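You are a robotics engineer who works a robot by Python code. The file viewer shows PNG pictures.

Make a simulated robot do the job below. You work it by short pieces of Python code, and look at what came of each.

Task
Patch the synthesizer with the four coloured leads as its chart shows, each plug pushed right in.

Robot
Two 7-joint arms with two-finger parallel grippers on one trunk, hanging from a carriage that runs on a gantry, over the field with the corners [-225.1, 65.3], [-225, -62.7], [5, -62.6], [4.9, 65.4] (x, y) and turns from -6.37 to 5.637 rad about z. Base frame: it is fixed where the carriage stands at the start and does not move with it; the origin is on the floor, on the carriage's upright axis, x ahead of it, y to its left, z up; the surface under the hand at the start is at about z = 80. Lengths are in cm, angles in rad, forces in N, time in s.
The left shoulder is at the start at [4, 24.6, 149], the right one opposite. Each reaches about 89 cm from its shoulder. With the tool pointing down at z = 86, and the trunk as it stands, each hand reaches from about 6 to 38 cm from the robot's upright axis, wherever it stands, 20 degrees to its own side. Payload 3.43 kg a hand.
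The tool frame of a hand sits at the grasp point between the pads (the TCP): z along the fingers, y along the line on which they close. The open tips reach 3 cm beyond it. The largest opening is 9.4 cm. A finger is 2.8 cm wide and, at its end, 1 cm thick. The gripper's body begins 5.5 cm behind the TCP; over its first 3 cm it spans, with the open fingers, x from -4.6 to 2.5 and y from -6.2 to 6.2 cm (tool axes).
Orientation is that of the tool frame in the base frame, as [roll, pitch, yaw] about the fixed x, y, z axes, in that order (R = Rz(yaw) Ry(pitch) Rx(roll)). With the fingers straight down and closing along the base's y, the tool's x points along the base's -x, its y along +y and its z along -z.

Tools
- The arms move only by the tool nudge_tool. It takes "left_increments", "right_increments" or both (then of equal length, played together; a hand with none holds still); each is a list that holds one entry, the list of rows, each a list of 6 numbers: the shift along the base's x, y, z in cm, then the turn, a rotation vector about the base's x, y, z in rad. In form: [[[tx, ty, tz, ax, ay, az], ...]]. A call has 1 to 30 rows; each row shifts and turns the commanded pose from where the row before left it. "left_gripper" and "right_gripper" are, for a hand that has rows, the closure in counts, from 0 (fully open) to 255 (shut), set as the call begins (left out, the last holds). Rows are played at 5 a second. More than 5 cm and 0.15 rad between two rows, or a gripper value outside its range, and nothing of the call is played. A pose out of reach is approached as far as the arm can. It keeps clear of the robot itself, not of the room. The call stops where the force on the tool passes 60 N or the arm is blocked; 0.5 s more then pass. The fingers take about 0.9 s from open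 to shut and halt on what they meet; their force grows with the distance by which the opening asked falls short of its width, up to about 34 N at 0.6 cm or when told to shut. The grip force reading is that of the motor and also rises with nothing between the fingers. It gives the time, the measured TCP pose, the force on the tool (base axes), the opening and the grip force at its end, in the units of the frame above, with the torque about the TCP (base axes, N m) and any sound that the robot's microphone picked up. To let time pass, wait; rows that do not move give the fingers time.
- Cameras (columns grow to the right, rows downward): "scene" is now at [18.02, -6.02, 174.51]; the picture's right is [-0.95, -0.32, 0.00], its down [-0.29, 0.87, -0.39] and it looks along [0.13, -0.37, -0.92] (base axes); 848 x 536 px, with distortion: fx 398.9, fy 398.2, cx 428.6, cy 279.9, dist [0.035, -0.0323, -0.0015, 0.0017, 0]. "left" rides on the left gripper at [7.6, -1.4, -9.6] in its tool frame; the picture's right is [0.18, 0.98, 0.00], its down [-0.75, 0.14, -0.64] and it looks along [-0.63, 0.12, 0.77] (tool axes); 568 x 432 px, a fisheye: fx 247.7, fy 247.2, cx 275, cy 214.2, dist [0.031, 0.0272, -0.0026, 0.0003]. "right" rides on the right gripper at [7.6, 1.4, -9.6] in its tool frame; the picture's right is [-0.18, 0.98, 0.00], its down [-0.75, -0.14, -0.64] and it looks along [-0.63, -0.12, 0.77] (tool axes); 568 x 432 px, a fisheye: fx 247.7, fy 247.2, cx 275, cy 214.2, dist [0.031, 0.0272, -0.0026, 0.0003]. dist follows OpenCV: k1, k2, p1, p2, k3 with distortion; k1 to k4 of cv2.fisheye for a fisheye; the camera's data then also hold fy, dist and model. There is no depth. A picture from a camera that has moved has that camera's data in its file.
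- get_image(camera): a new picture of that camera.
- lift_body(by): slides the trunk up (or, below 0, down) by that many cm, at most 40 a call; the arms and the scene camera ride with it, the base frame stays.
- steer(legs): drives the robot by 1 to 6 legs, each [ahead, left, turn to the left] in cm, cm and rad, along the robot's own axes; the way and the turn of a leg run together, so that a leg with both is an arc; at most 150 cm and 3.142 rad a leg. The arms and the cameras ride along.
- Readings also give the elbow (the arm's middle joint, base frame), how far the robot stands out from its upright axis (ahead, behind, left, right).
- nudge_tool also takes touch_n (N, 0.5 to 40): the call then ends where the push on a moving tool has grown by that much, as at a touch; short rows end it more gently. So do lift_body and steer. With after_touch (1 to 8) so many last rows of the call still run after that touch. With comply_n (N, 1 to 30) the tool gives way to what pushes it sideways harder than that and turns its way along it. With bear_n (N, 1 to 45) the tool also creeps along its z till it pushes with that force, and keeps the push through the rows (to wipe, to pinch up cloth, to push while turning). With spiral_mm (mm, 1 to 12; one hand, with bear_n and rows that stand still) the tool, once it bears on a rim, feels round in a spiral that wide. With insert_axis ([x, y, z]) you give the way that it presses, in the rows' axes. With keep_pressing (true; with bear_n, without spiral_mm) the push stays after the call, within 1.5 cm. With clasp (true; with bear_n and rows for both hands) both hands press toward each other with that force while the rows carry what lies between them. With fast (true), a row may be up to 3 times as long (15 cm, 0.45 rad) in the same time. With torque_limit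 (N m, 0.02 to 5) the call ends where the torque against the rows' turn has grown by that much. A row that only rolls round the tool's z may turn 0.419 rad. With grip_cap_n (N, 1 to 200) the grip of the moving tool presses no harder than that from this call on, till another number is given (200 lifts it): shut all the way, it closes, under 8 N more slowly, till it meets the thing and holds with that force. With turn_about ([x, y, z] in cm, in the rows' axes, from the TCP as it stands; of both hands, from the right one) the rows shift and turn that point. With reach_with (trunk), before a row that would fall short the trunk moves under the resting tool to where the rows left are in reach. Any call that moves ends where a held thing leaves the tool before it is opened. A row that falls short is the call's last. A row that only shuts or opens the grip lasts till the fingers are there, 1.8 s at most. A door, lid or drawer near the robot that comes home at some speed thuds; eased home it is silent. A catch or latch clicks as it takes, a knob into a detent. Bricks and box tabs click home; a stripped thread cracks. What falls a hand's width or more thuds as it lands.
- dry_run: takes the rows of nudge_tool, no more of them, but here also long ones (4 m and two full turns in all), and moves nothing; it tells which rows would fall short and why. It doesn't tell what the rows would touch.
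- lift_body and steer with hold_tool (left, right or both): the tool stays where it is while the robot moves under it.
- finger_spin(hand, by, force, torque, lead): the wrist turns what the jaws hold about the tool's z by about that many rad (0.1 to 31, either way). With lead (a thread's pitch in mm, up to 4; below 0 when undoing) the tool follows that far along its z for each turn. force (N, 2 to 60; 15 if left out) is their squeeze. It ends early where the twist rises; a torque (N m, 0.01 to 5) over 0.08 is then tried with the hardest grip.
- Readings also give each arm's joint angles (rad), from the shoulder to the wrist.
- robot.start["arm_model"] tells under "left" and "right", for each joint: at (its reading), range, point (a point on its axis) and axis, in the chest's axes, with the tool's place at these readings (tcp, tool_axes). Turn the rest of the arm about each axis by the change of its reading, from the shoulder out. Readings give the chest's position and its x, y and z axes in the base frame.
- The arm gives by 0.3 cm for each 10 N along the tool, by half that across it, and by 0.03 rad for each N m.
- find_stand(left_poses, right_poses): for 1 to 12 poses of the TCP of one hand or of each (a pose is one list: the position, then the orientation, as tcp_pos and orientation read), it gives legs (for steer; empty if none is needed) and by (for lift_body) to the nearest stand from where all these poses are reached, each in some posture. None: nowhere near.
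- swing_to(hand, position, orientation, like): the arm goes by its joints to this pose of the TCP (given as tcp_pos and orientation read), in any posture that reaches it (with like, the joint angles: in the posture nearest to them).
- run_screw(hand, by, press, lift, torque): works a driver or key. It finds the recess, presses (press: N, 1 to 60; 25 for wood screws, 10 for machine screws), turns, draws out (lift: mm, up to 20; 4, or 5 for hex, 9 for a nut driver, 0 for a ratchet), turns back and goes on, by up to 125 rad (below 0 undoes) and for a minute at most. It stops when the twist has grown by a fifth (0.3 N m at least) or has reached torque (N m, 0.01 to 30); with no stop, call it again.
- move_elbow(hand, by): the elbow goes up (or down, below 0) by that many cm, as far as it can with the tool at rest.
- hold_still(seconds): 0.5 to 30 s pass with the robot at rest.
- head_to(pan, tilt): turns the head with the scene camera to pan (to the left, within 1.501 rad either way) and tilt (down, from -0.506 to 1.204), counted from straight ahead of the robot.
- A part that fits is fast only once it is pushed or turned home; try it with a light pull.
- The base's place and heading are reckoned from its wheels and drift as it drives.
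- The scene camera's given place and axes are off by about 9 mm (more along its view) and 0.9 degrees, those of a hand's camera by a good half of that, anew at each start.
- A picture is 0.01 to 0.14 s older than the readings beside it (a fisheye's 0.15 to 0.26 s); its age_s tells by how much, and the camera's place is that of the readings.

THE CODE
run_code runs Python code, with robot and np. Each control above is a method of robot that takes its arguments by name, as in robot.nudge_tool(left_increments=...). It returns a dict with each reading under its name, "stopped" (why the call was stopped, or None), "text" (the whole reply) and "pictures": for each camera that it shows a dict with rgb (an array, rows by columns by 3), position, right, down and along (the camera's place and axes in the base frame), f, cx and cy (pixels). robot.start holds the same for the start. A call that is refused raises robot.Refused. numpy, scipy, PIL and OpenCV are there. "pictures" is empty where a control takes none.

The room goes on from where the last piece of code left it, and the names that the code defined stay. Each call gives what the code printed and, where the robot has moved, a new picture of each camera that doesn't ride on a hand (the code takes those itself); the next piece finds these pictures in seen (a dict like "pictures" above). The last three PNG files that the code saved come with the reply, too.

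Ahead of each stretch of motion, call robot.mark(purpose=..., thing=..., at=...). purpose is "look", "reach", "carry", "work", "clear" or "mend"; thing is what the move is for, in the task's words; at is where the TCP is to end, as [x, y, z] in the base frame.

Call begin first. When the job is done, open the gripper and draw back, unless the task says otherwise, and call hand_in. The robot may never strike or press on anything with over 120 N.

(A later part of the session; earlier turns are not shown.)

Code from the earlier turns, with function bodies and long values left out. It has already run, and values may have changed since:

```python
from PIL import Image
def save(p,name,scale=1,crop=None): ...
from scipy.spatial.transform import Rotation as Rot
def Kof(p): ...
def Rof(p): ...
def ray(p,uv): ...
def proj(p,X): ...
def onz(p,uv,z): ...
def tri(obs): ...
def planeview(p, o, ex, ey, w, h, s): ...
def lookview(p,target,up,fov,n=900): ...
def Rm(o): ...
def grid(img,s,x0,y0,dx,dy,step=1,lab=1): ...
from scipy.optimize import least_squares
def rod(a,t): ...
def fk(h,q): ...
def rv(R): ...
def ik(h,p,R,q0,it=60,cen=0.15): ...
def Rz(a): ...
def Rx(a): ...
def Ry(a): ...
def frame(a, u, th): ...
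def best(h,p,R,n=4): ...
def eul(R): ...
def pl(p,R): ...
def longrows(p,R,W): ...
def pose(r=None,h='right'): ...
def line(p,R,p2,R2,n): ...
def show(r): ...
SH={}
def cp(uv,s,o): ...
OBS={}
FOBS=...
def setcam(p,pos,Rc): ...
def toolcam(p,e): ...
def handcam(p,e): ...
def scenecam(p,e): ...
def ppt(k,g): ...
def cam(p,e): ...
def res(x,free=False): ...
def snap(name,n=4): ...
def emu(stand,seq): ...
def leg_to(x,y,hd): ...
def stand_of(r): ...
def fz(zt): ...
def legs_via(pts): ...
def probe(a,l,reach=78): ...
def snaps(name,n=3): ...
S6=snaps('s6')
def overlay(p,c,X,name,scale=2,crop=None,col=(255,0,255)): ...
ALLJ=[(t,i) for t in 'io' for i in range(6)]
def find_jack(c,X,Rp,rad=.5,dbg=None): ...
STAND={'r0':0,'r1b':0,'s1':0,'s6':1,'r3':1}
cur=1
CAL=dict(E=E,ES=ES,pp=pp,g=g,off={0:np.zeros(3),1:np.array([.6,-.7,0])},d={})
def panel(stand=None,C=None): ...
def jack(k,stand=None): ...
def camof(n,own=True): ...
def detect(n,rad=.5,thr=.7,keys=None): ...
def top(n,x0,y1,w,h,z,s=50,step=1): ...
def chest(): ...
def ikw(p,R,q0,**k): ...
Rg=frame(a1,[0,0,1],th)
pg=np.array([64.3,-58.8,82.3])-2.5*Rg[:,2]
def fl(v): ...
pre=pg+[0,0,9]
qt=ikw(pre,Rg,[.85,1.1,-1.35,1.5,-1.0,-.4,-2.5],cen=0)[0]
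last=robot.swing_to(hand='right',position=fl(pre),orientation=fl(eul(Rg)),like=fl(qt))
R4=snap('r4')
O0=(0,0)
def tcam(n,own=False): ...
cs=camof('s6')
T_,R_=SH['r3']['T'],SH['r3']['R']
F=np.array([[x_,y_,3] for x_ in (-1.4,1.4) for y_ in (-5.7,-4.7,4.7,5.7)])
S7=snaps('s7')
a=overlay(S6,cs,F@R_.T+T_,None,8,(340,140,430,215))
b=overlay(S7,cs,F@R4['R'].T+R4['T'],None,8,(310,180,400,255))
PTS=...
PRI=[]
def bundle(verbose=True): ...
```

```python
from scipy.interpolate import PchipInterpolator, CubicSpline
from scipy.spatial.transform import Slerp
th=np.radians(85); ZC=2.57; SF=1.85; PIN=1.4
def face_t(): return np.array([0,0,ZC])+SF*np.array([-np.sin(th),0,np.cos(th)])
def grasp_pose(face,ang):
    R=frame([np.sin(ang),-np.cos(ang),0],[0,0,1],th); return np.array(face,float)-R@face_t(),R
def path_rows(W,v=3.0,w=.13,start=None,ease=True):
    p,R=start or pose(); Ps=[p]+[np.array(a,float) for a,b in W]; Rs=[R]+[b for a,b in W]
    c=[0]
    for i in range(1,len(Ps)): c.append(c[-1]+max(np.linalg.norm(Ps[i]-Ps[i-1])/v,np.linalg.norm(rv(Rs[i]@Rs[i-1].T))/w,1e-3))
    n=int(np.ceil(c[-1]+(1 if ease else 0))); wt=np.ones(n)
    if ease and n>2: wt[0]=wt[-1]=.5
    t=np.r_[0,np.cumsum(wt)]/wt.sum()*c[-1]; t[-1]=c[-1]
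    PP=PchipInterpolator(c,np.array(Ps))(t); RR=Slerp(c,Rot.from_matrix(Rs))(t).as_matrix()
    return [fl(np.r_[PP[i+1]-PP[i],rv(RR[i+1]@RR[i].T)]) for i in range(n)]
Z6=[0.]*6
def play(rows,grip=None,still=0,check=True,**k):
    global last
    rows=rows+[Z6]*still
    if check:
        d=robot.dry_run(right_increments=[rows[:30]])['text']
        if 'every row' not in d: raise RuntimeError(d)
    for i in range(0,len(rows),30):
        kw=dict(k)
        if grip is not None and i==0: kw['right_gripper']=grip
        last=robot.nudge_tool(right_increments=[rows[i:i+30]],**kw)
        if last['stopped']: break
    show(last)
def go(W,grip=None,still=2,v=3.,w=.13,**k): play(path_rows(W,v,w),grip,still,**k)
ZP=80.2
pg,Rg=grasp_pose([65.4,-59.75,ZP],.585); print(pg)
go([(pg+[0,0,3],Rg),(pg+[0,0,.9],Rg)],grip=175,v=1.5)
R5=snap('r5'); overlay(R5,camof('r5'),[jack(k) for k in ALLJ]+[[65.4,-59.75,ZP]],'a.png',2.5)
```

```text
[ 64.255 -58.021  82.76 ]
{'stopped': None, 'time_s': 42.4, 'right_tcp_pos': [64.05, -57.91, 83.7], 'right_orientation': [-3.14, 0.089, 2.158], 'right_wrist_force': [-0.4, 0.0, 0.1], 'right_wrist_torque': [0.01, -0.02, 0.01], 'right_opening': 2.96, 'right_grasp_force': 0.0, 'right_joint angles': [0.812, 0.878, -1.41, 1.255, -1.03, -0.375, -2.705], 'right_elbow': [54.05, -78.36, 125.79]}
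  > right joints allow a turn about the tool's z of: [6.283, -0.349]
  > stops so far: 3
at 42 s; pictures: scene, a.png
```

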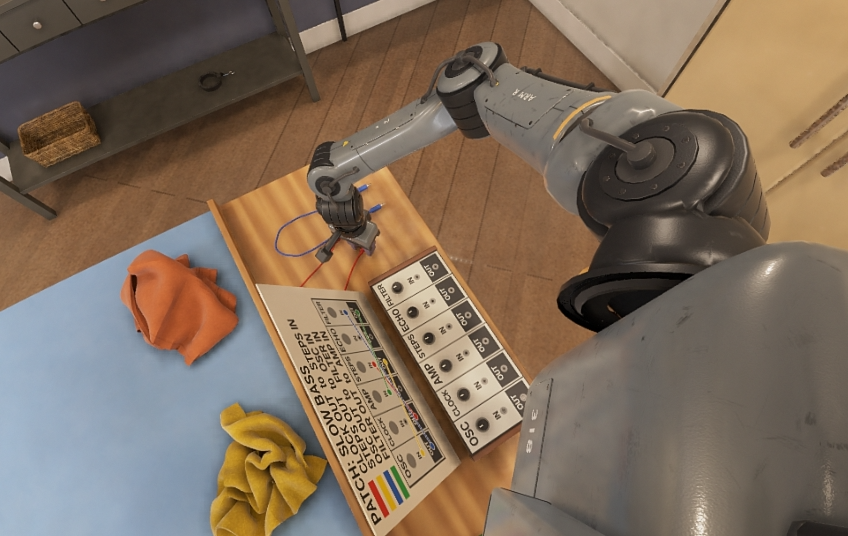

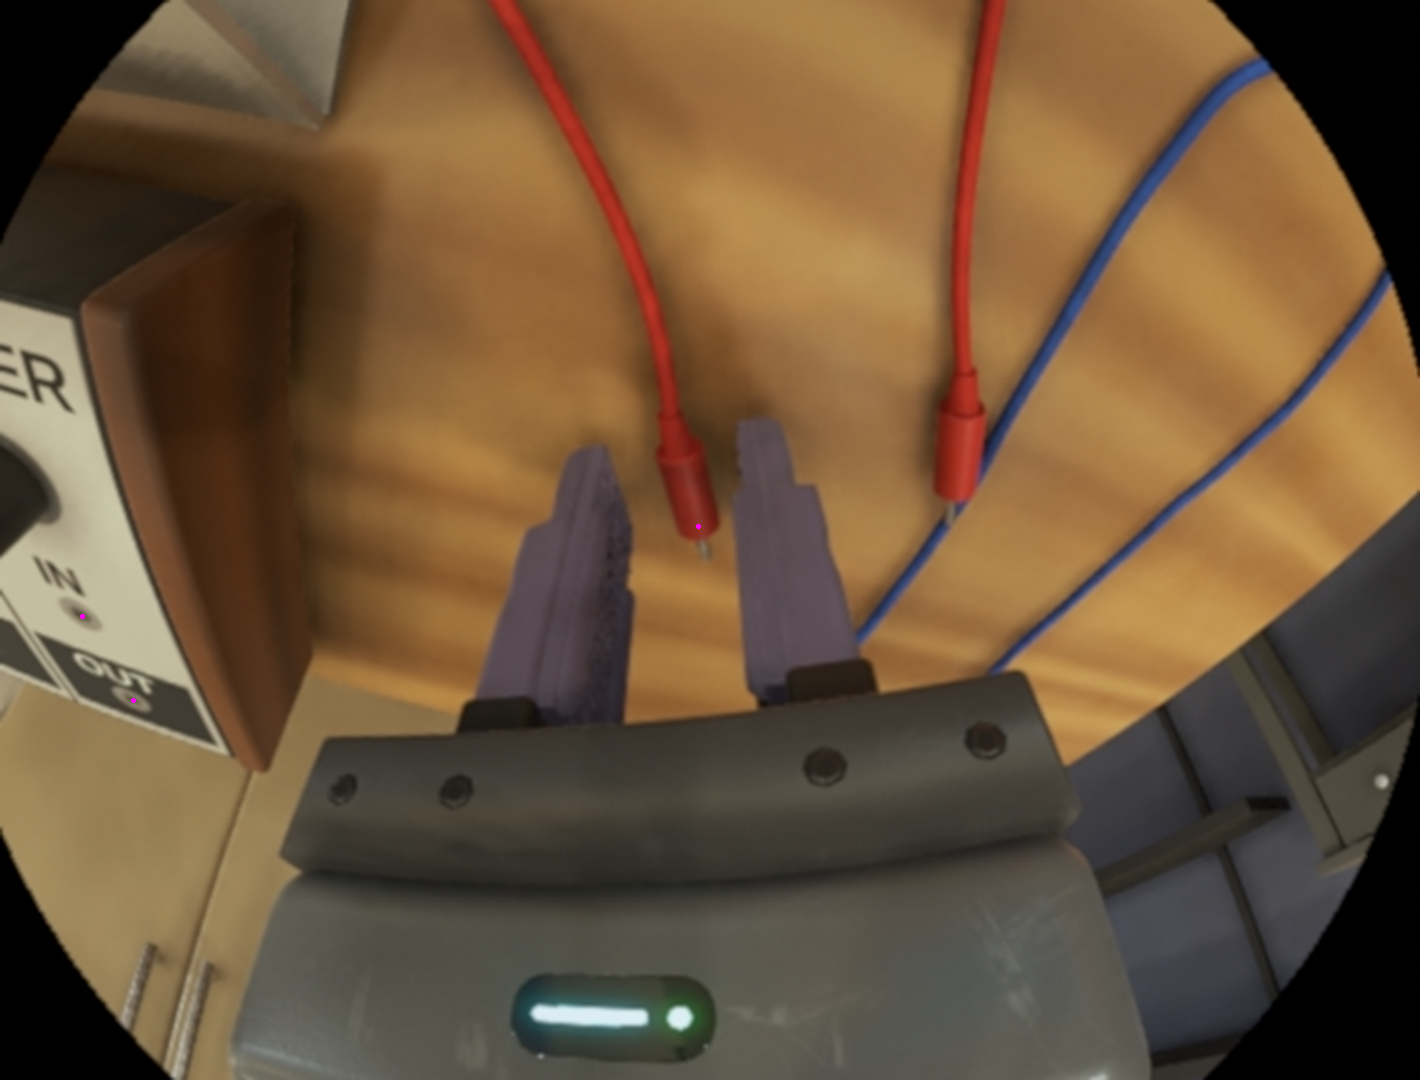

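```python
from scipy.spatial import ConvexHull
from scipy.ndimage import map_coordinates, gaussian_filter
def ring(c,a,r,n=48):
    u=np.cross(a,[.3,.9,.1]);u/=np.linalg.norm(u);v=np.cross(a,u);t=np.linspace(0,2*np.pi,n,endpoint=False)
    return c+r*(np.cos(t)[:,None]*u+np.sin(t)[:,None]*v)
PR,PL=.6,2.6
def parts(f,a,r=None,L=None):
    r=r or PR;L=L or PL
    return [np.r_[ring(f,a,r),ring(f-L*a,a,r)],np.r_[ring(f-L*a,a,.43),ring(f-(L+1.2)*a,a,.27)]]
def wire(f,a): return np.r_[ring(f,a,PR,20),ring(f-PL*a,a,PR,20),[f+PIN*a,f]]
def chroma(rgb,col):
    I=rgb.astype(float); R_,G,B=I[...,0],I[...,1],I[...,2]
    return {'red':(R_-G)/(R_+G+10),'blue':(B-R_)/(B+R_+10),'green':(G-R_)/(G+R_+10),'yellow':(G-B)/(G+B+10)}[col]
def sdist(c,P_,U):
    q=proj(c,P_); eq=ConvexHull(q).equations; return (U@eq[:,:2].T+eq[:,2]).max(1)
def plugfit(cams,col,fun,x0,prior=None,sig=.9):
    x=np.array(x0,float)
    for it in range(3):
        D=[]
        for c in cams:
            ps=fun(x); q=proj(c,ps[0]); lo=np.maximum(q.min(0).astype(int)-8,0); hi=np.minimum(q.max(0).astype(int)+9,c['rgb'].shape[1::-1])
            U=np.stack(np.meshgrid(np.arange(lo[0],hi[0]),np.arange(lo[1],hi[1])),-1).reshape(-1,2)
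            d0=sdist(c,ps[0],U); d=np.minimum(d0,sdist(c,ps[1],U)); I=c['rgb'][U[:,1],U[:,0]].astype(float)
            fg=np.median(I[d0<d0.min()*.45],0); bg=np.median(I[(d>2.5)&(d0<6)],0)
            w=np.linalg.lstsq(np.c_[fg,bg],I.T,rcond=None)[0].clip(0); al=w[0]/(w.sum(0)+1e-6)
            k=d0<5; D.append((c,U[k],al[k]))
        def r_(x):
            ps=fun(x); out=[]
            for c,U,al in D:
                d=np.minimum(sdist(c,ps[0],U),sdist(c,ps[1],U)); out.append(1/(1+np.exp(1.7*d/sig))-al)
            if prior is not None: out.append(prior(x))
            return np.concatenate(out)
        s=least_squares(r_,x,loss='soft_l1',f_scale=.2); x=s.x
    return x,float(np.std(s.fun))
def adir(ang,el=0): return np.array([np.sin(ang)*np.cos(el),-np.cos(ang)*np.cos(el),np.sin(el)])
detect('r5',.5,keys=[('i',5),('o',5)]); OBS['r5'].update({('b',6):cp((76,319),2.5,O0),('f',6):cp((230,756),2.5,O0)})
bundle()
xx,e=plugfit([camof(n) for n in ('r3','r4','r5')],'red',lambda x:parts(x[:3],adir(x[3]),x[4],x[5]),[65.4,-59.75,80.2,.585,.6,2.6]); print(xx,e)
x2,e=plugfit([camof(n) for n in ('r3','r4','r5')],'red',lambda x:parts(x[:3],adir(x[3]),x[4],x[5]),[71.2,-55.9,80.2,.6,.6,2.6]); print(x2,e)
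def zoomat(n,X,W,half=45,scale=7,c=None):
    c=c or camof(n); u=proj(c,X)[0].astype(int); return np.array(overlay(SH[n],c,W,None,scale,(u[0]-half,u[1]-half,u[0]+half,u[1]+half),(0,255,255)))
PR,PL=xx[4:6]
Image.fromarray(np.hstack([zoomat(n,xx[:3],wire(xx[:3],adir(xx[3]))) for n in ('r4','r5')])).save('a.png')
```

```text
r5 i5 0.96(-0.02,0.09) o5 0.69(-0.03,0.09)
E [ 0.27  -0.759 -0.191  0.009 -0.004 -0.003] +- [0.086 0.084 0.148 0.002 0.004 0.004] cam in tool [ 8.297  1.761 -9.426]
ES [ 0.504  0.878 -0.178 -0.003  0.001 -0.004]
pp [ 33.007 -64.468  85.124  -0.001   0.002   0.012] +- [0.122 0.104 0.159] g [6.575 4.8   9.557 7.112 0.02 ] off [ 0.018 -0.494  0.002]
{'r0': 0.46, 's1': 0.35, 'r1b': 0.72, 's6': 0.17, 'r3': 0.38, 'r4': 0.45, 'r5': 0.53, 'b1z': 80.25, 'r1z': 80.09, 'r2z': 80.01, 'fing': 1.52}
{'r4': array([ 0.037, -0.002, -0.021, -0.002, -0.003,  0.002]), 'r5': array([ 0.016,  0.015, -0.003,  0.001,  0.002, -0.001])}
[ 65.419 -59.786  80.017   0.595   0.602   2.618] 0.1002136975683084
[ 70.878 -55.547  80.568   0.601   0.588   2.478] 0.12402169314955526
at 42 s; pictures: a.png
```

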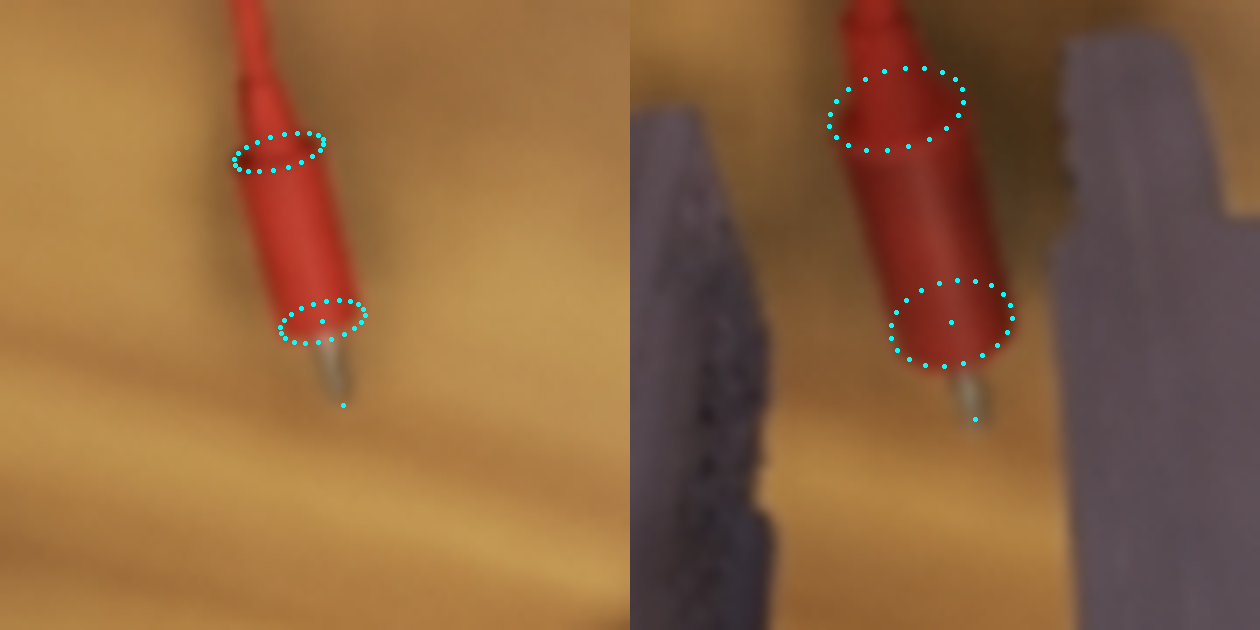

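```python
PR,PL=.6,2.6; ZP=80.02
def tcp_from(n,own=True):
    c=camof(n,own); t=cam(CAL['T0'],CAL['E']); R=Rof(c)@Rof(t).T; u,_,v=np.linalg.svd(R); R=u@v
    return c['position']-R@t['position'],R
pg,Rg=grasp_pose(xx[:3],xx[3]); pn,Rn=tcp_from('r5'); print(pg,pn,pose()[0])
d=pg-pn
rows=[[d[0]/2,d[1]/2,-.3,0,0,0]]*2+[[0,0,-.12,0,0,0]]*8
play([fl(r) for r in rows],touch_n=3)
```

```text
[ 64.256 -58.068  82.577] [ 64.154 -57.897  83.679] [ 64.05 -57.91  83.7 ]
{'stopped': "stopped in row 4 (right hand): the force on the tool changed by as much as was asked; the commanded pose now lies on the row's line, as far along as the tool got", 'time_s': 43.7, 'right_tcp_pos': [64.08, -58.08, 83.15], 'right_orientation': [-3.14, 0.089, 2.158], 'right_wrist_force': [-0.7, -1.4, 0.4], 'right_wrist_torque': [0.02, -0.02, -0.02], 'right_opening': 2.97, 'right_grasp_force': 0.2, 'right_joint angles': [0.806, 0.869, -1.414, 1.234, -1.016, -0.37, -2.717], 'right_elbow': [53.75, -78.04, 125.62]}
  > right joints allow a turn about the tool's z of: [6.283, -0.349]
  > stops so far: 3
  > stopped in row 4 (right hand): the force on the tool changed by as much as was asked; the commanded pose now lies on the row's line, as far along as the tool got
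at 44 s; pictures: scene
```

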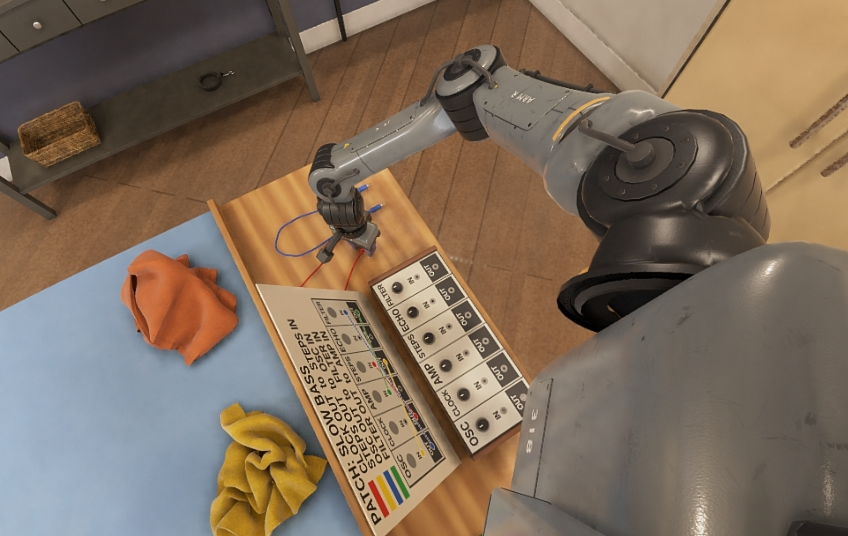

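```python
R6=snap('r6')
def gam(im,g=.6): return (255*(np.array(im)/255.)**g).astype(np.uint8)
ims=[gam(overlay(SH[n],None,[],None,7,(170,145,390,235))) for n in ('r4','r6')]
Image.fromarray(np.vstack(ims)).save('a.png')
t=cam(CAL['T0'],CAL['E'])
print(onz(t,np.array([(483,468),(606,447),(873,404),(738,423)])/2.5-.5,3))
print(tcp_from('r6')[0],R6['T'])
```

```text
[[ 1.361 -4.774  3.   ]
 [ 1.318 -1.592  3.   ]
 [ 1.388  4.674  3.   ]
 [ 1.386  1.538  3.   ]]
[ 64.16  -57.993  83.004] [ 64.08 -58.08  83.15]
at 44 s; pictures: a.png
```

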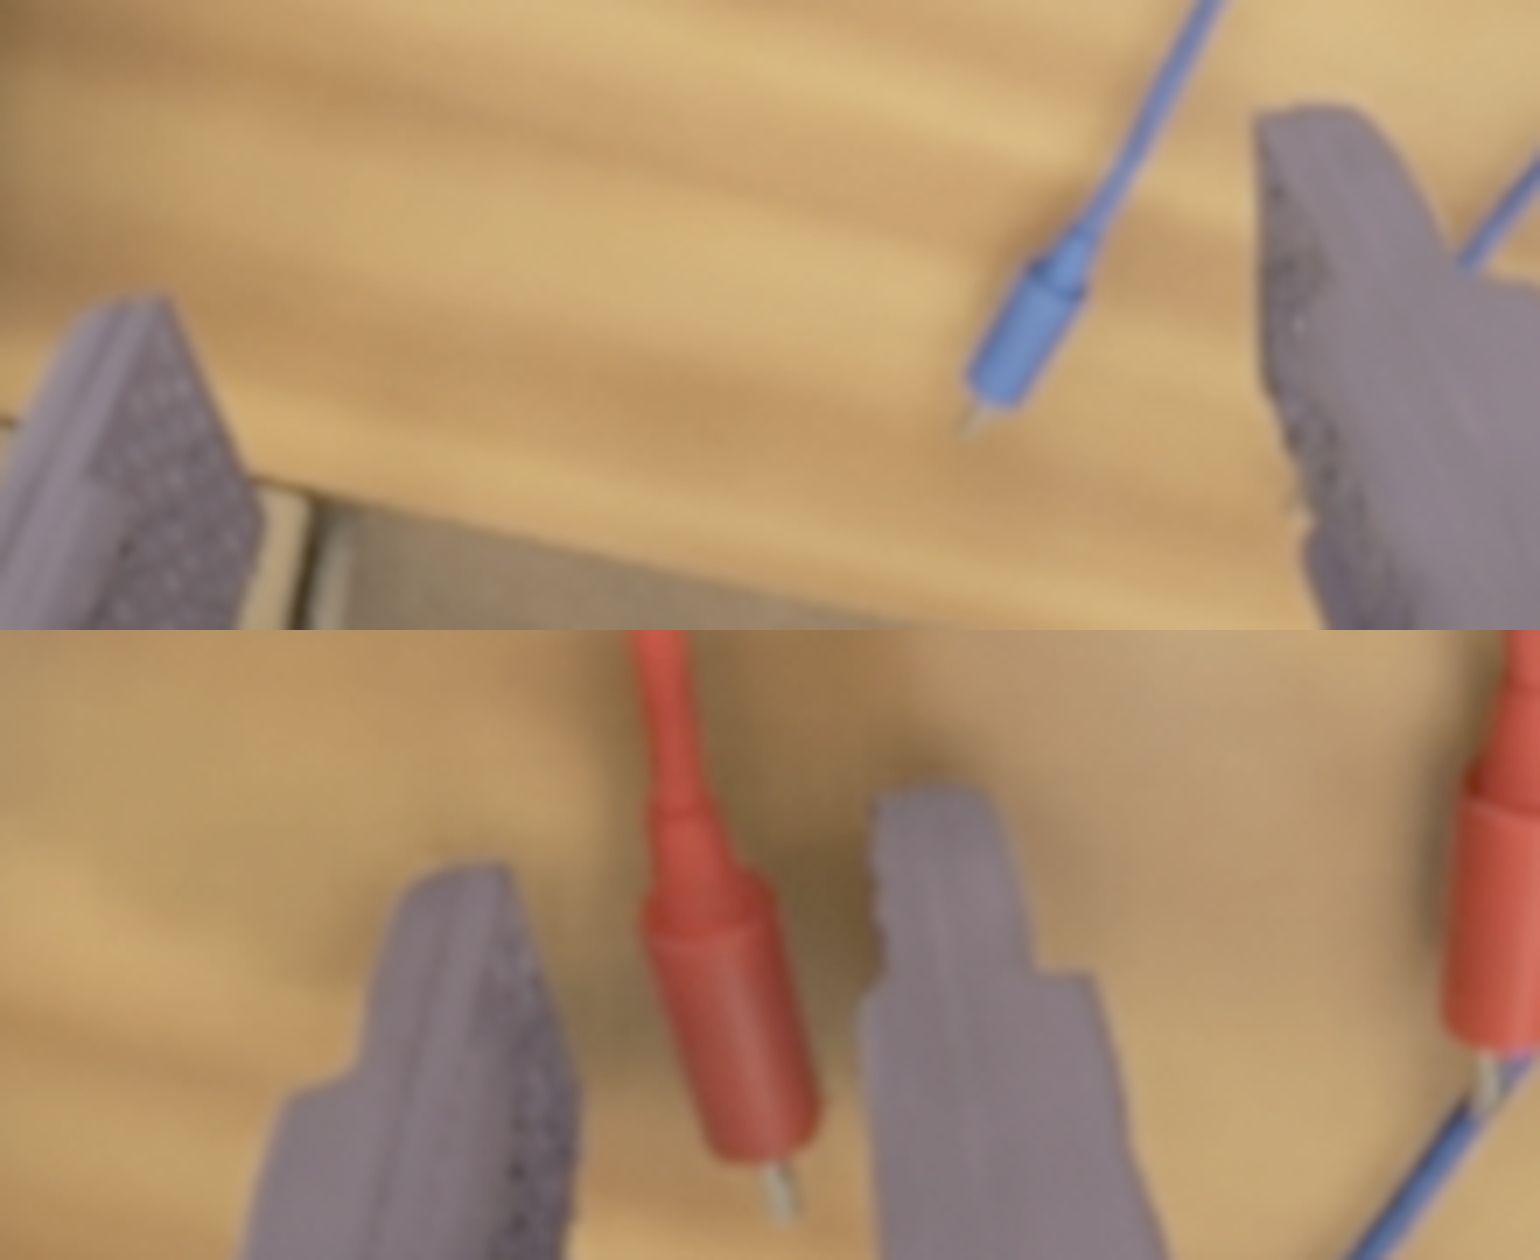

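```python
FOBS=[((1.38,-4.8,3),cp((168,293),7,(170,145))),((-1.38,-4.8,3),cp((267,521),7,(170,145))),((1.38,4.8,3),cp((1252,113),7,(170,145))),
      ((1.38,-1.58,3),cp((509,862-630),7,(170,145))),((1.38,1.58,3),cp((872,793-630),7,(170,145)))]
PRI=[lambda C:[(tri([(cam(SH[n],(C['ES'] if n[0]=='s' else C['E'])+C['d'][n]),uv) for n,uv in PTS['r1'].items()])[0][2]-80.6)/.1]]
detect('r6',.5,keys=[('i',5),('o',5)]); bundle()
xx,e=plugfit([camof(n) for n in ('r3','r4','r5','r6')],'red',lambda x:parts(x[:3],adir(x[3]),x[4],x[5]),[65.4,-59.6,80.4,.585,.6,2.6]); print(xx,e)
play([Z6],grip=255,still=2)
R7=snap('r7'); 
def tc(n): 
    t=cam(CAL['T0'],CAL['E']); return setcam(SH[n],t['position'],Rof(t))
def at(t_,yaw=0): return np.array([-np.sin(t_)*np.cos(yaw),np.sin(yaw),np.cos(t_)*np.cos(yaw)])
def inhand(n,col):
    f0=face_t()
    x,e=plugfit([tc(n)],col,lambda x:parts(x[:3],at(x[3],x[4])),np.r_[f0,th,0],prior=lambda x:(x-np.r_[f0,th,0])/[3,1,.5,.1,.5]); return x,e
print(inhand('r6','red'))
f0=face_t()
Image.fromarray(gam(np.hstack([zoomat(n,f0,wire(f0,at(th)),c=tc(n),half=50) for n in ('r6','r7')]))).save('a.png')
```

```text
r6 i5 0.96(0.04,0.13) o5 0.66(0.05,0.19)
E [ 0.277 -0.628 -0.512  0.009 -0.004 -0.004] +- [0.075 0.064 0.125 0.002 0.004 0.004] cam in tool [ 8.402  1.806 -9.736]
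ES [ 0.658  0.892 -0.608 -0.002 -0.001 -0.005]
pp [ 33.016 -64.425  85.452  -0.001   0.001   0.013] +- [0.121 0.097 0.112] g [6.581 4.802 9.558 7.114 0.023] off [-0.049 -0.446  0.002]
{'r0': 0.44, 's1': 0.36, 'r1b': 0.71, 's6': 0.16, 'r3': 0.37, 'r4': 0.52, 'r5': 0.56, 'r6': 0.06, 'b1z': 80.66, 'r1z': 80.51, 'r2z': 80.47, 'fing': 1.35}
{'r5': array([ 0.014,  0.009, -0.006,  0.001,  0.002, -0.001]), 'r6': array([ 0.006,  0.035,  0.001, -0.   ,  0.   , -0.001])}
[ 65.331 -59.624  80.407   0.599   0.596   2.606] 0.11050736209792787
{'stopped': None, 'time_s': 44.9, 'right_tcp_pos': [64.07, -58.09, 83.15], 'right_orientation': [-3.14, 0.087, 2.158], 'right_wrist_force': [0.5, -0.8, -0.7], 'right_wrist_torque': [-0.03, -0.03, -0.02], 'right_opening': 1.06, 'right_grasp_force': 33.4, 'right_joint angles': [0.806, 0.869, -1.414, 1.234, -1.016, -0.37, -2.717], 'right_elbow': [53.75, -78.04, 125.62]}
  > right joints allow a turn about the tool's z of: [6.283, -0.349]
  > stops so far: 3
(array([-1.825,  0.047,  2.93 ,  1.487,  0.012]), 0.09156254197316796)
at 45 s; pictures: scene, a.png
```

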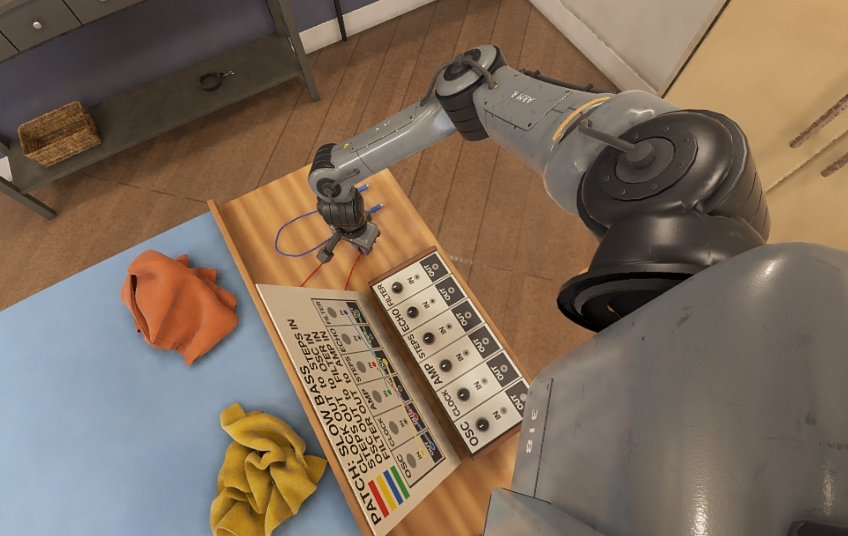

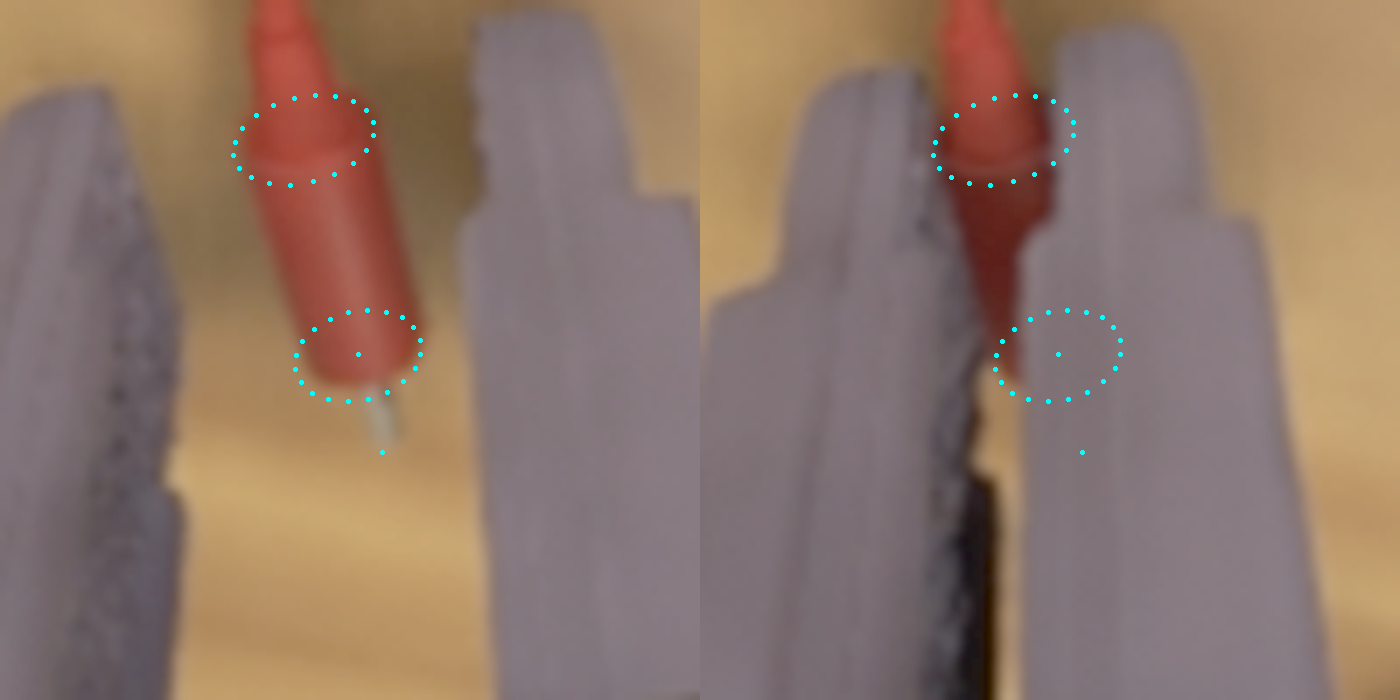

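```python
HF=np.array([-1.825,0,2.9]); HT=th
def path_rows(W,v=3.0,w=.13,start=None,ease=True,ft=np.zeros(3)):
    p,R=start or pose(); Ps=[p+R@ft]+[np.array(a,float) for a,b in W]; Rs=[R]+[b for a,b in W]
    c=[0]
    for i in range(1,len(Ps)): c.append(c[-1]+max(np.linalg.norm(Ps[i]-Ps[i-1])/v,np.linalg.norm(rv(Rs[i]@Rs[i-1].T))/w,1e-3))
    n=int(np.ceil(c[-1]+(1 if ease else 0))); wt=np.ones(n)
    if ease and n>2: wt[0]=wt[-1]=.5
    t=np.r_[0,np.cumsum(wt)]/wt.sum()*c[-1]; t[-1]=c[-1]
    RR=Slerp(c,Rot.from_matrix(Rs))(t).as_matrix(); PP=PchipInterpolator(c,np.array(Ps))(t)-RR@ft
    return [fl(np.r_[PP[i+1]-PP[i],rv(RR[i+1]@RR[i].T)]) for i in range(n)]
def mix(Ra,Rb,s): return Rot.from_rotvec(rv(Rb@Ra.T)*s).as_matrix()@Ra
BODY=np.array([[x_,y_,z_] for x_ in (-4.6,2.5) for y_ in (-6.2,0,6.2) for z_ in (-5.5,-9)]+[[x_,y_,z_] for x_ in (-1.6,1.6) for y_ in (-1.7,1.7) for z_ in (3,-1,-5)])
def clearance(rows,start=None):
    p,R=start or pose(); O,_=panel(); out=[]
    for r in rows:
        p=p+r[:3]; R=Rot.from_rotvec(r[3:]).as_matrix()@R; X=BODY@R.T+p-O
        def box(lo,hi): return np.linalg.norm(np.maximum(np.maximum(np.array(lo)-X,X-np.array(hi)),0),axis=1).min()
        out.append(round(min(box([-21,-7.3,-6],[21,9.8,.2]),box([-18,3.5,0],[18,6.2,1.9])),1))
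    return [float(o) for o in out]
Ri=frame([0,0,-1],[0,-1,0],HT); J=jack('si'); print(J)
Rg=pose()[1]
W=[([64.5,-62.5,87],mix(Rg,Ri,.12)),([56,-67.5,91.5],mix(Rg,Ri,.5)),(J+[5,-1.5,6],mix(Rg,Ri,.95)),(J+[0,0,PIN+1.2],Ri)]
rows=path_rows(W,2.5,.11,ft=HF); print(len(rows),clearance(rows))
robot.mark(purpose='carry',thing='red plug to STEPS IN',at=fl(J-Ri@HF))
play(rows,still=2)
R8=snap('r8'); S8=snaps('s8'); overlay(R8,camof('r8'),[jack(k) for k in ALLJ],'a.png',2.5)
```

```text
[ 36.257 -64.82   85.447]
19 [5.4, 7.8, 7.5, 7.4, 7.2, 7.0, 6.5, 6.0, 5.7, 5.7, 5.8, 5.8, 5.8, 5.9, 5.9, 5.2, 4.1, 2.2, 1.3]
{'stopped': None, 'time_s': 49.4, 'right_tcp_pos': [36.51, -67.45, 90.23], 'right_orientation': [-3.096, -1.477, 1.526], 'right_wrist_force': [0.6, -0.2, -0.2], 'right_wrist_torque': [0.0, 0.02, -0.03], 'right_opening': 1.06, 'right_grasp_force': 34.3, 'right_joint angles': [-0.12, 1.04, -1.621, 1.456, 1.215, 0.71, -2.224], 'right_elbow': [41.7, -95.28, 122.24]}
  > right joints allow a turn about the tool's z of: [6.283, -0.873]
  > stops so far: 3
at 49 s; pictures: scene, a.png
```

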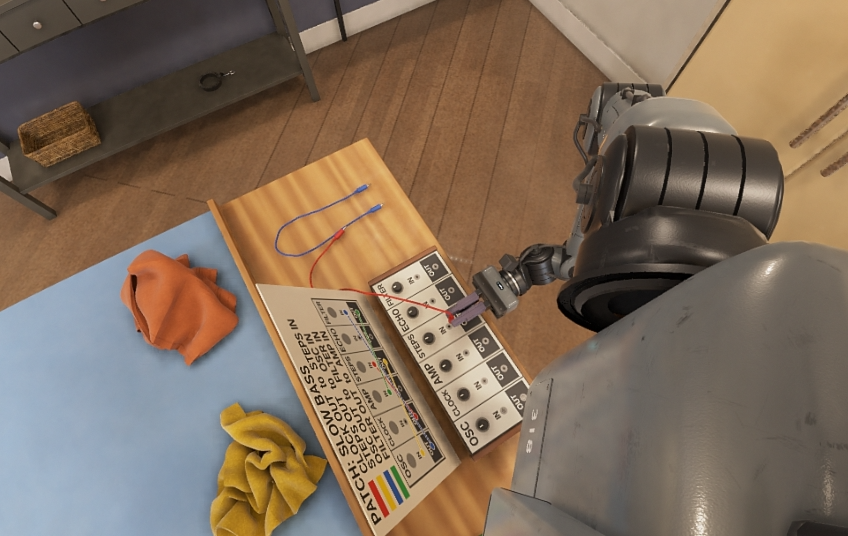

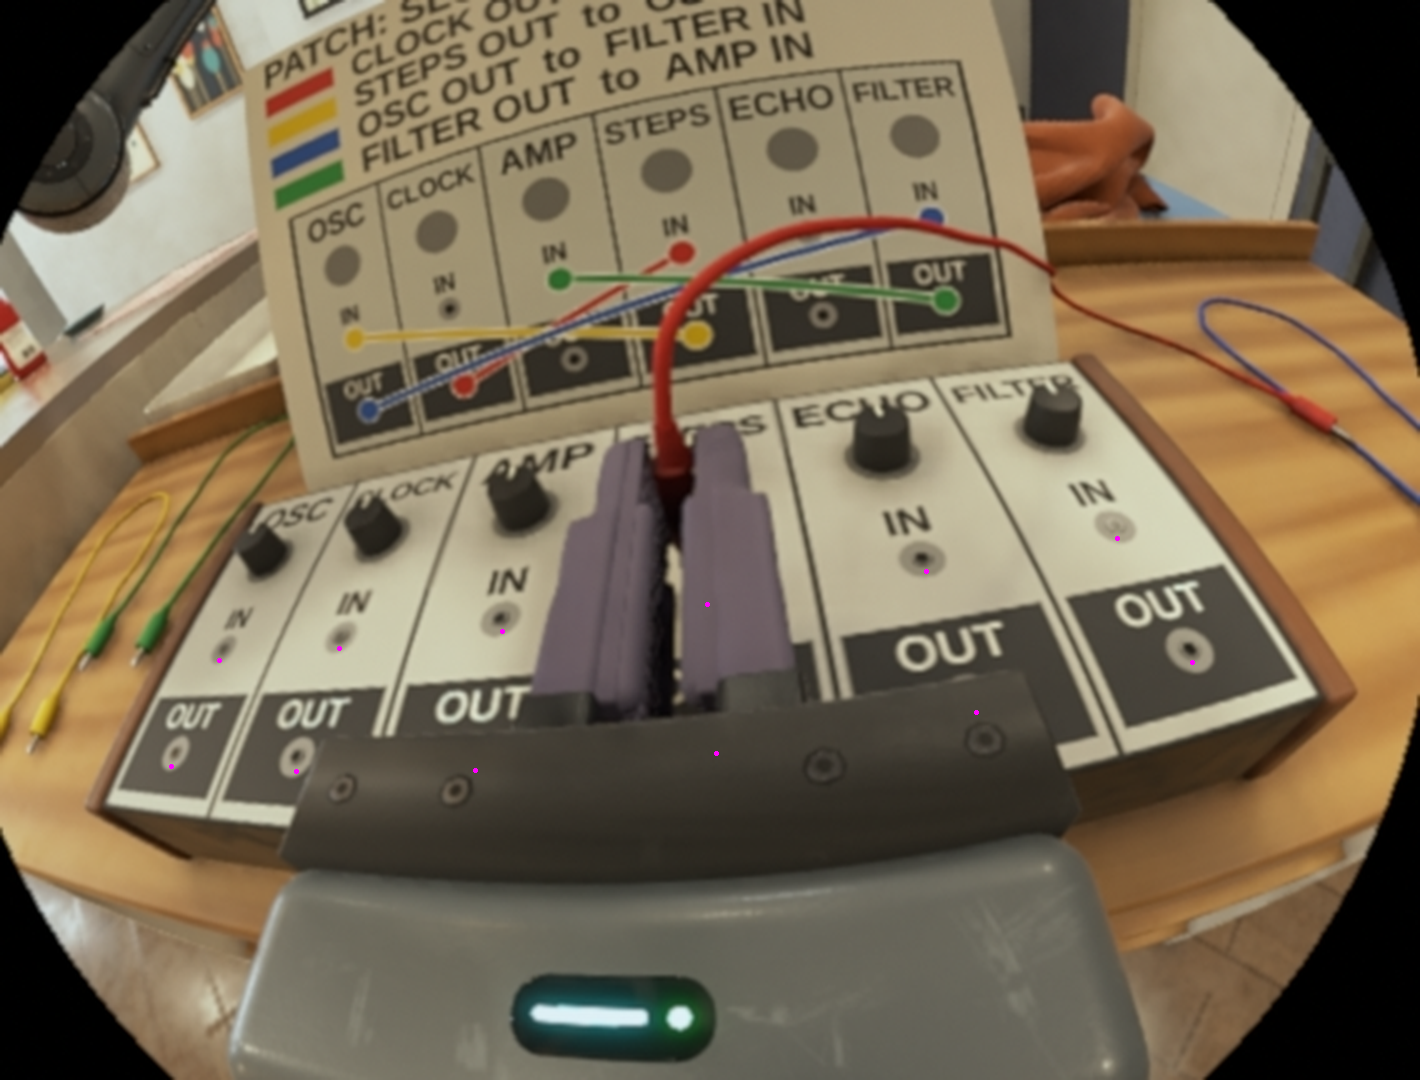

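```python
detect('r8',.9,keys=[('i',0),('i',1),('i',2),('i',4),('i',5),('o',0),('o',1),('o',5)])
OBS['r8'].update({k:cp(v,2.5,O0) for k,v in {('b',1):(357,485),('b',2):(474,458),('b',4):(774,400),('b',5):(933,378),('f',6):(1319,696),('f',0):(106,806),('f',1):(210,818),('f',5):(1122,753)}.items()})
detect('s8',.5,keys=[('i',0),('i',1),('i',2),('i',5),('o',1),('o',5),('o',4)])
bundle()
print(tcp_from('r8'),pose())
Tn,Rn=tcp_from('r8')
a=zoomat('r8',HF,wire(HF,at(HT)),c=tc('r8'),half=50)
b=zoomat('s8',Tn+Rn@HF,np.r_[wire(HF,at(HT))[20:40:2],[[1.4,.55,3],[1.4,-.55,3],[1.4,1.55,3],[1.4,-1.55,3],[-1.4,-1.55,3]]]@Rn.T+Tn,half=25,scale=14)
Image.fromarray(gam(np.hstack([a,b]))).save('a.png')
Image.fromarray(np.hstack([zoomat('r8',jack(k),[jack(k)],half=18,scale=12) for k in [('i',2),('i',4),('o',5)]])).save('b.png')
```

```text
r8 i0 0.96(-0.10,0.56) i1 0.96(-0.16,0.53) i2 0.95(-0.17,0.54) i4 0.96(0.00,0.52) i5 0.58(0.17,0.40) o0 0.92(-0.13,0.55) o1 0.94(-0.21,0.52) o5 0.96(0.15,0.40)
s8 i0 0.87(-0.09,0.10) i1 0.97(-0.06,0.07) i2 0.96(-0.02,0.06) i5 0.95(-0.02,0.02) o1 0.94(-0.06,0.07) o5 0.88(-0.02,0.03) o4 0.95(-0.03,0.04)
E [ 0.404 -0.57  -0.57   0.008 -0.01   0.002] +- [0.054 0.051 0.071 0.002 0.002 0.002] cam in tool [ 8.379  1.909 -9.816]
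ES [ 0.376  0.935 -0.812 -0.002  0.001  0.003]
pp [ 32.859 -64.469  85.531  -0.001   0.001   0.004] +- [0.086 0.087 0.06 ] g [6.594 4.807 9.555 7.139 0.042] off [ 0.03  -0.126  0.002]
{'r0': 0.45, 's1': 0.36, 'r1b': 0.71, 's6': 0.1, 'r3': 0.43, 'r4': 0.64, 'r5': 0.7, 'r6': 0.06, 'r8': 1.06, 's8': 0.19, 'b1z': 80.75, 'r1z': 80.57, 'r2z': 80.51, 'fing': 2.01}
{'r8': array([ 0.045,  0.038,  0.054, -0.003, -0.   ,  0.001]), 's8': array([ 0.002, -0.   ,  0.01 , -0.   , -0.   , -0.001])}
(array([ 36.425, -67.449,  90.178]), array([[ 0.003,  1.   , -0.001],
       [ 0.096,  0.001,  0.995],
       [ 0.995, -0.003, -0.096]])) (array([ 36.51, -67.45,  90.23]), array([[ 0.004,  1.   , -0.001],
       [ 0.094,  0.001,  0.996],
       [ 0.996, -0.004, -0.094]]))
at 49 s; pictures: a.png, b.png
```

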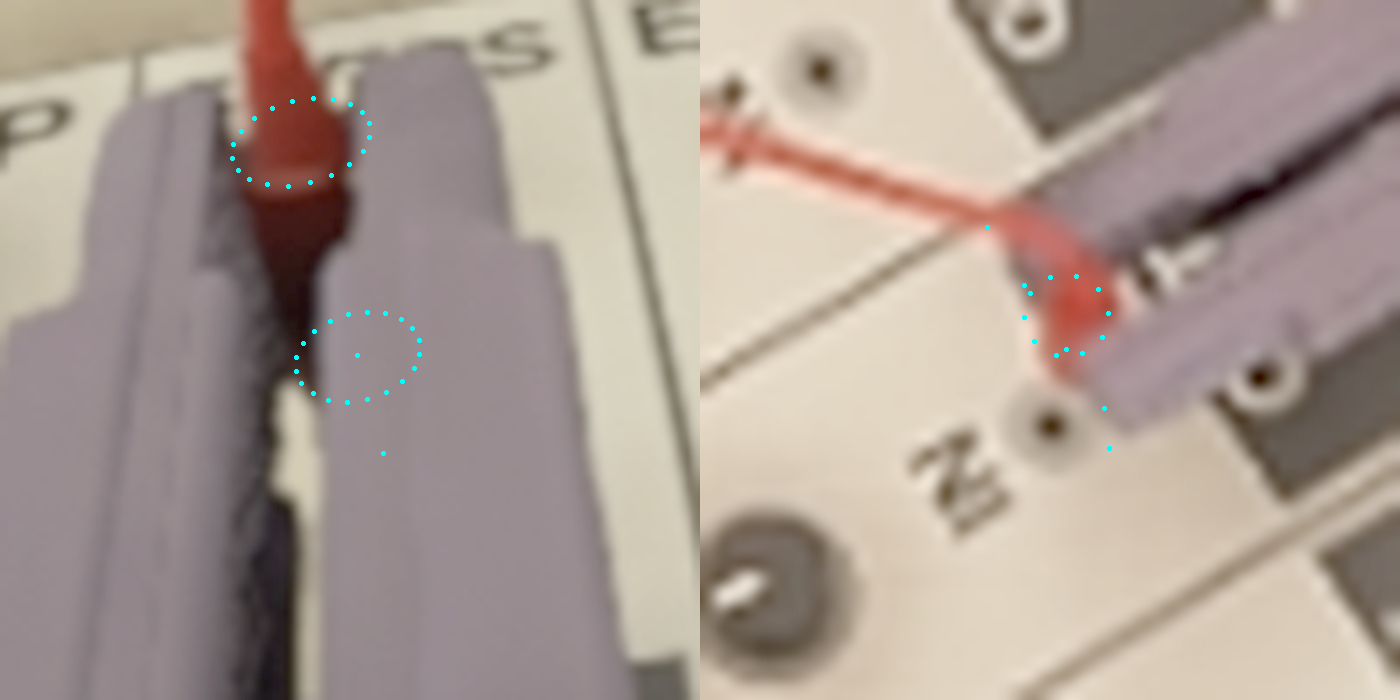

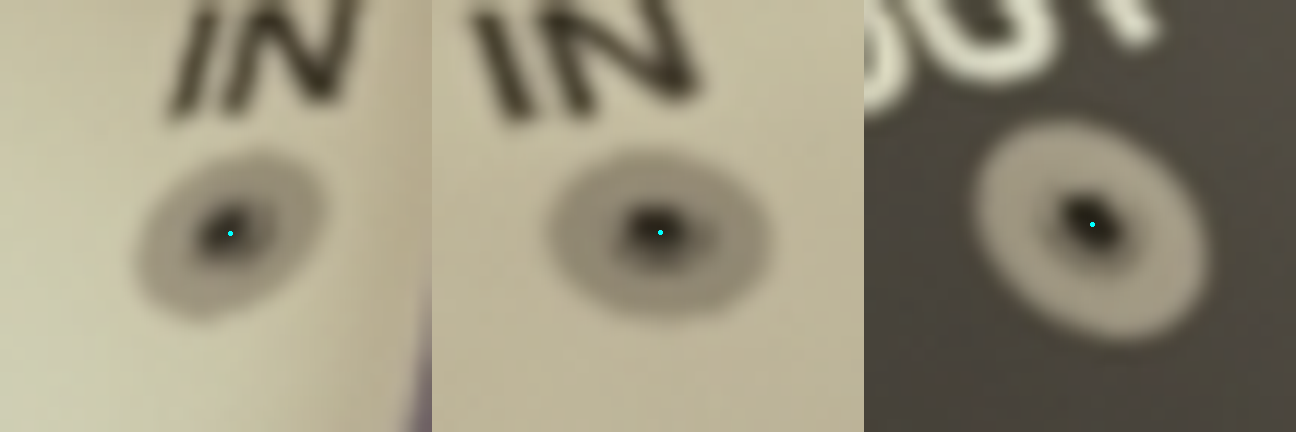

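```python
xx,e=plugfit([camof(n) for n in ('r3','r4','r5','r6')],'red',lambda x:parts(x[:3],adir(x[3]),x[4],x[5]),[65.3,-59.4,80.5,.585,.6,2.6]); print(xx,e)
T6,R6_=tcp_from('r6'); print('multi',R6_.T@(xx[:3]-T6),R6_.T@adir(xx[3]),T6,SH['r6']['T'])
print('single',inhand('r6','red'))
J=jack('si'); print(J,'jack in tool',Rn.T@(J-Tn))
cs=camof('s8')
zr=(Tn+Rn@(HF-PL*at(HT)))[2]; zf=(Tn+Rn@np.array([1.4,0,3]))[2]; print(zr,zf,Tn+Rn@HF,Tn+Rn@np.array([1.4,0,3]))
Image.fromarray(np.hstack([top('s8',33,-62,6,6,z,80,.5) for z in (J[2],zr-PL,zr,zf)])).save('a.png')
```

```text
[ 65.362 -59.667  80.461   0.589   0.597   2.61 ] 0.10937253809008358
multi [-1.779  0.077  2.77 ] [-0.996  0.003  0.088] [ 64.183 -58.031  83.064] [ 64.08 -58.08  83.15]
single (array([-1.85 ,  0.041,  2.855,  1.489,  0.003]), 0.09079184173337508)
[ 36.186 -64.574  85.528] jack in tool [-4.353 -0.222  3.309]
90.68260826640459 91.28318730015965 [ 36.417 -64.738  88.083] [ 36.427 -64.329  91.283]
at 49 s; pictures: a.png
```

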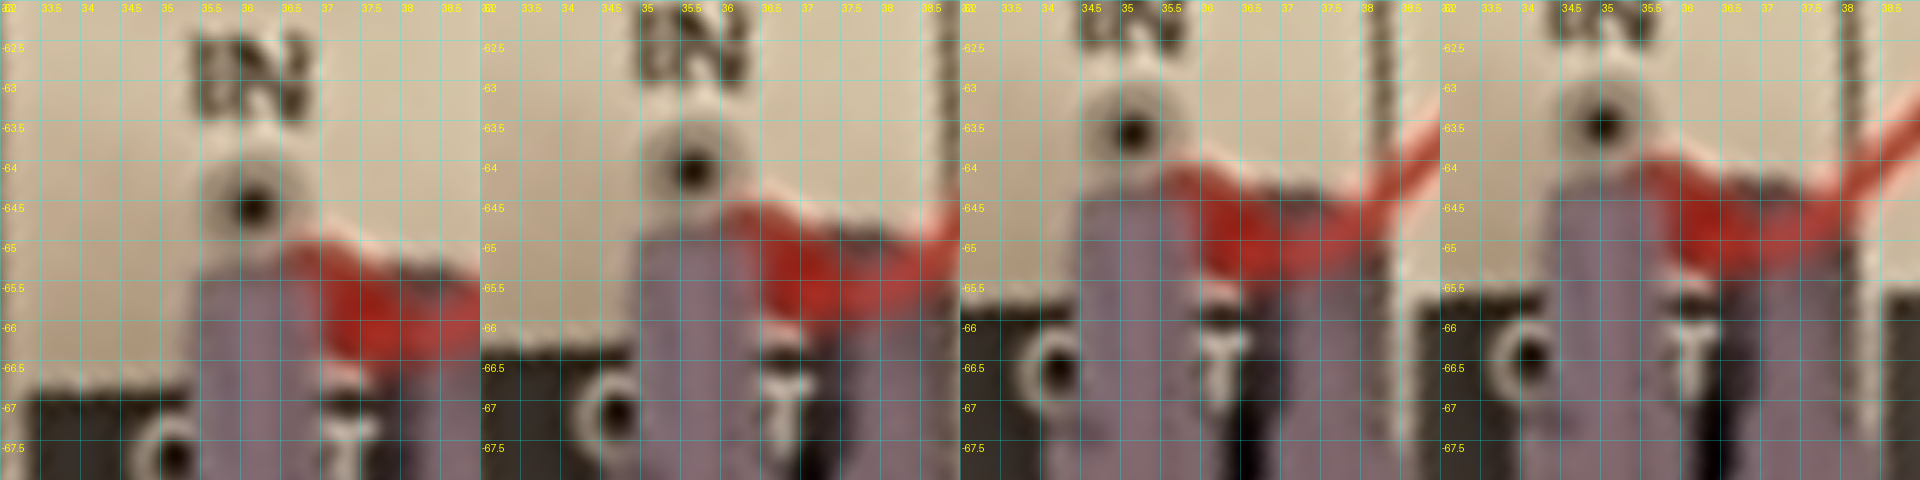

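```python
HF=np.array([-1.8,0,2.72])
robot.mark(purpose='work',thing='red plug into STEPS IN',at=fl(J-Ri@HF))
print('home z',(J-Ri@HF)[2])
rows=[[-.12,.18,-.3,0,0,0],[-.11,.17,-.3,0,0,0]]+[[0,0,-.2,0,0,0]]*11
play(rows,touch_n=4)
R9=snap('r9'); S9=snaps('s9')
Image.fromarray(gam(np.hstack([zoomat('r9',HF,wire(HF,at(HT)),c=tc('r9'),half=50),zoomat('s9',J,[J],half=25,scale=14)]))).save('a.png')
```

```text
home z 87.5584329060636
{'stopped': "stopped in row 9 (right hand): the force on the tool changed by as much as was asked; the commanded pose now lies on the row's line, as far along as the tool got", 'time_s': 51.6, 'right_tcp_pos': [36.2, -66.98, 88.43], 'right_orientation': [-3.107, -1.482, 1.536], 'right_wrist_force': [0.2, 1.5, -1.7], 'right_wrist_torque': [0.07, -0.04, -0.04], 'right_opening': 1.06, 'right_grasp_force': 34.1, 'right_joint angles': [-0.147, 0.988, -1.571, 1.388, 1.199, 0.733, -2.213], 'right_elbow': [40.39, -94.79, 120.77]}
  > right joints allow a turn about the tool's z of: [6.283, -0.873]
  > stops so far: 3
  > stopped in row 9 (right hand): the force on the tool changed by as much as was asked; the commanded pose now lies on the row's line, as far along as the tool got
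at 52 s; pictures: scene, a.png
```

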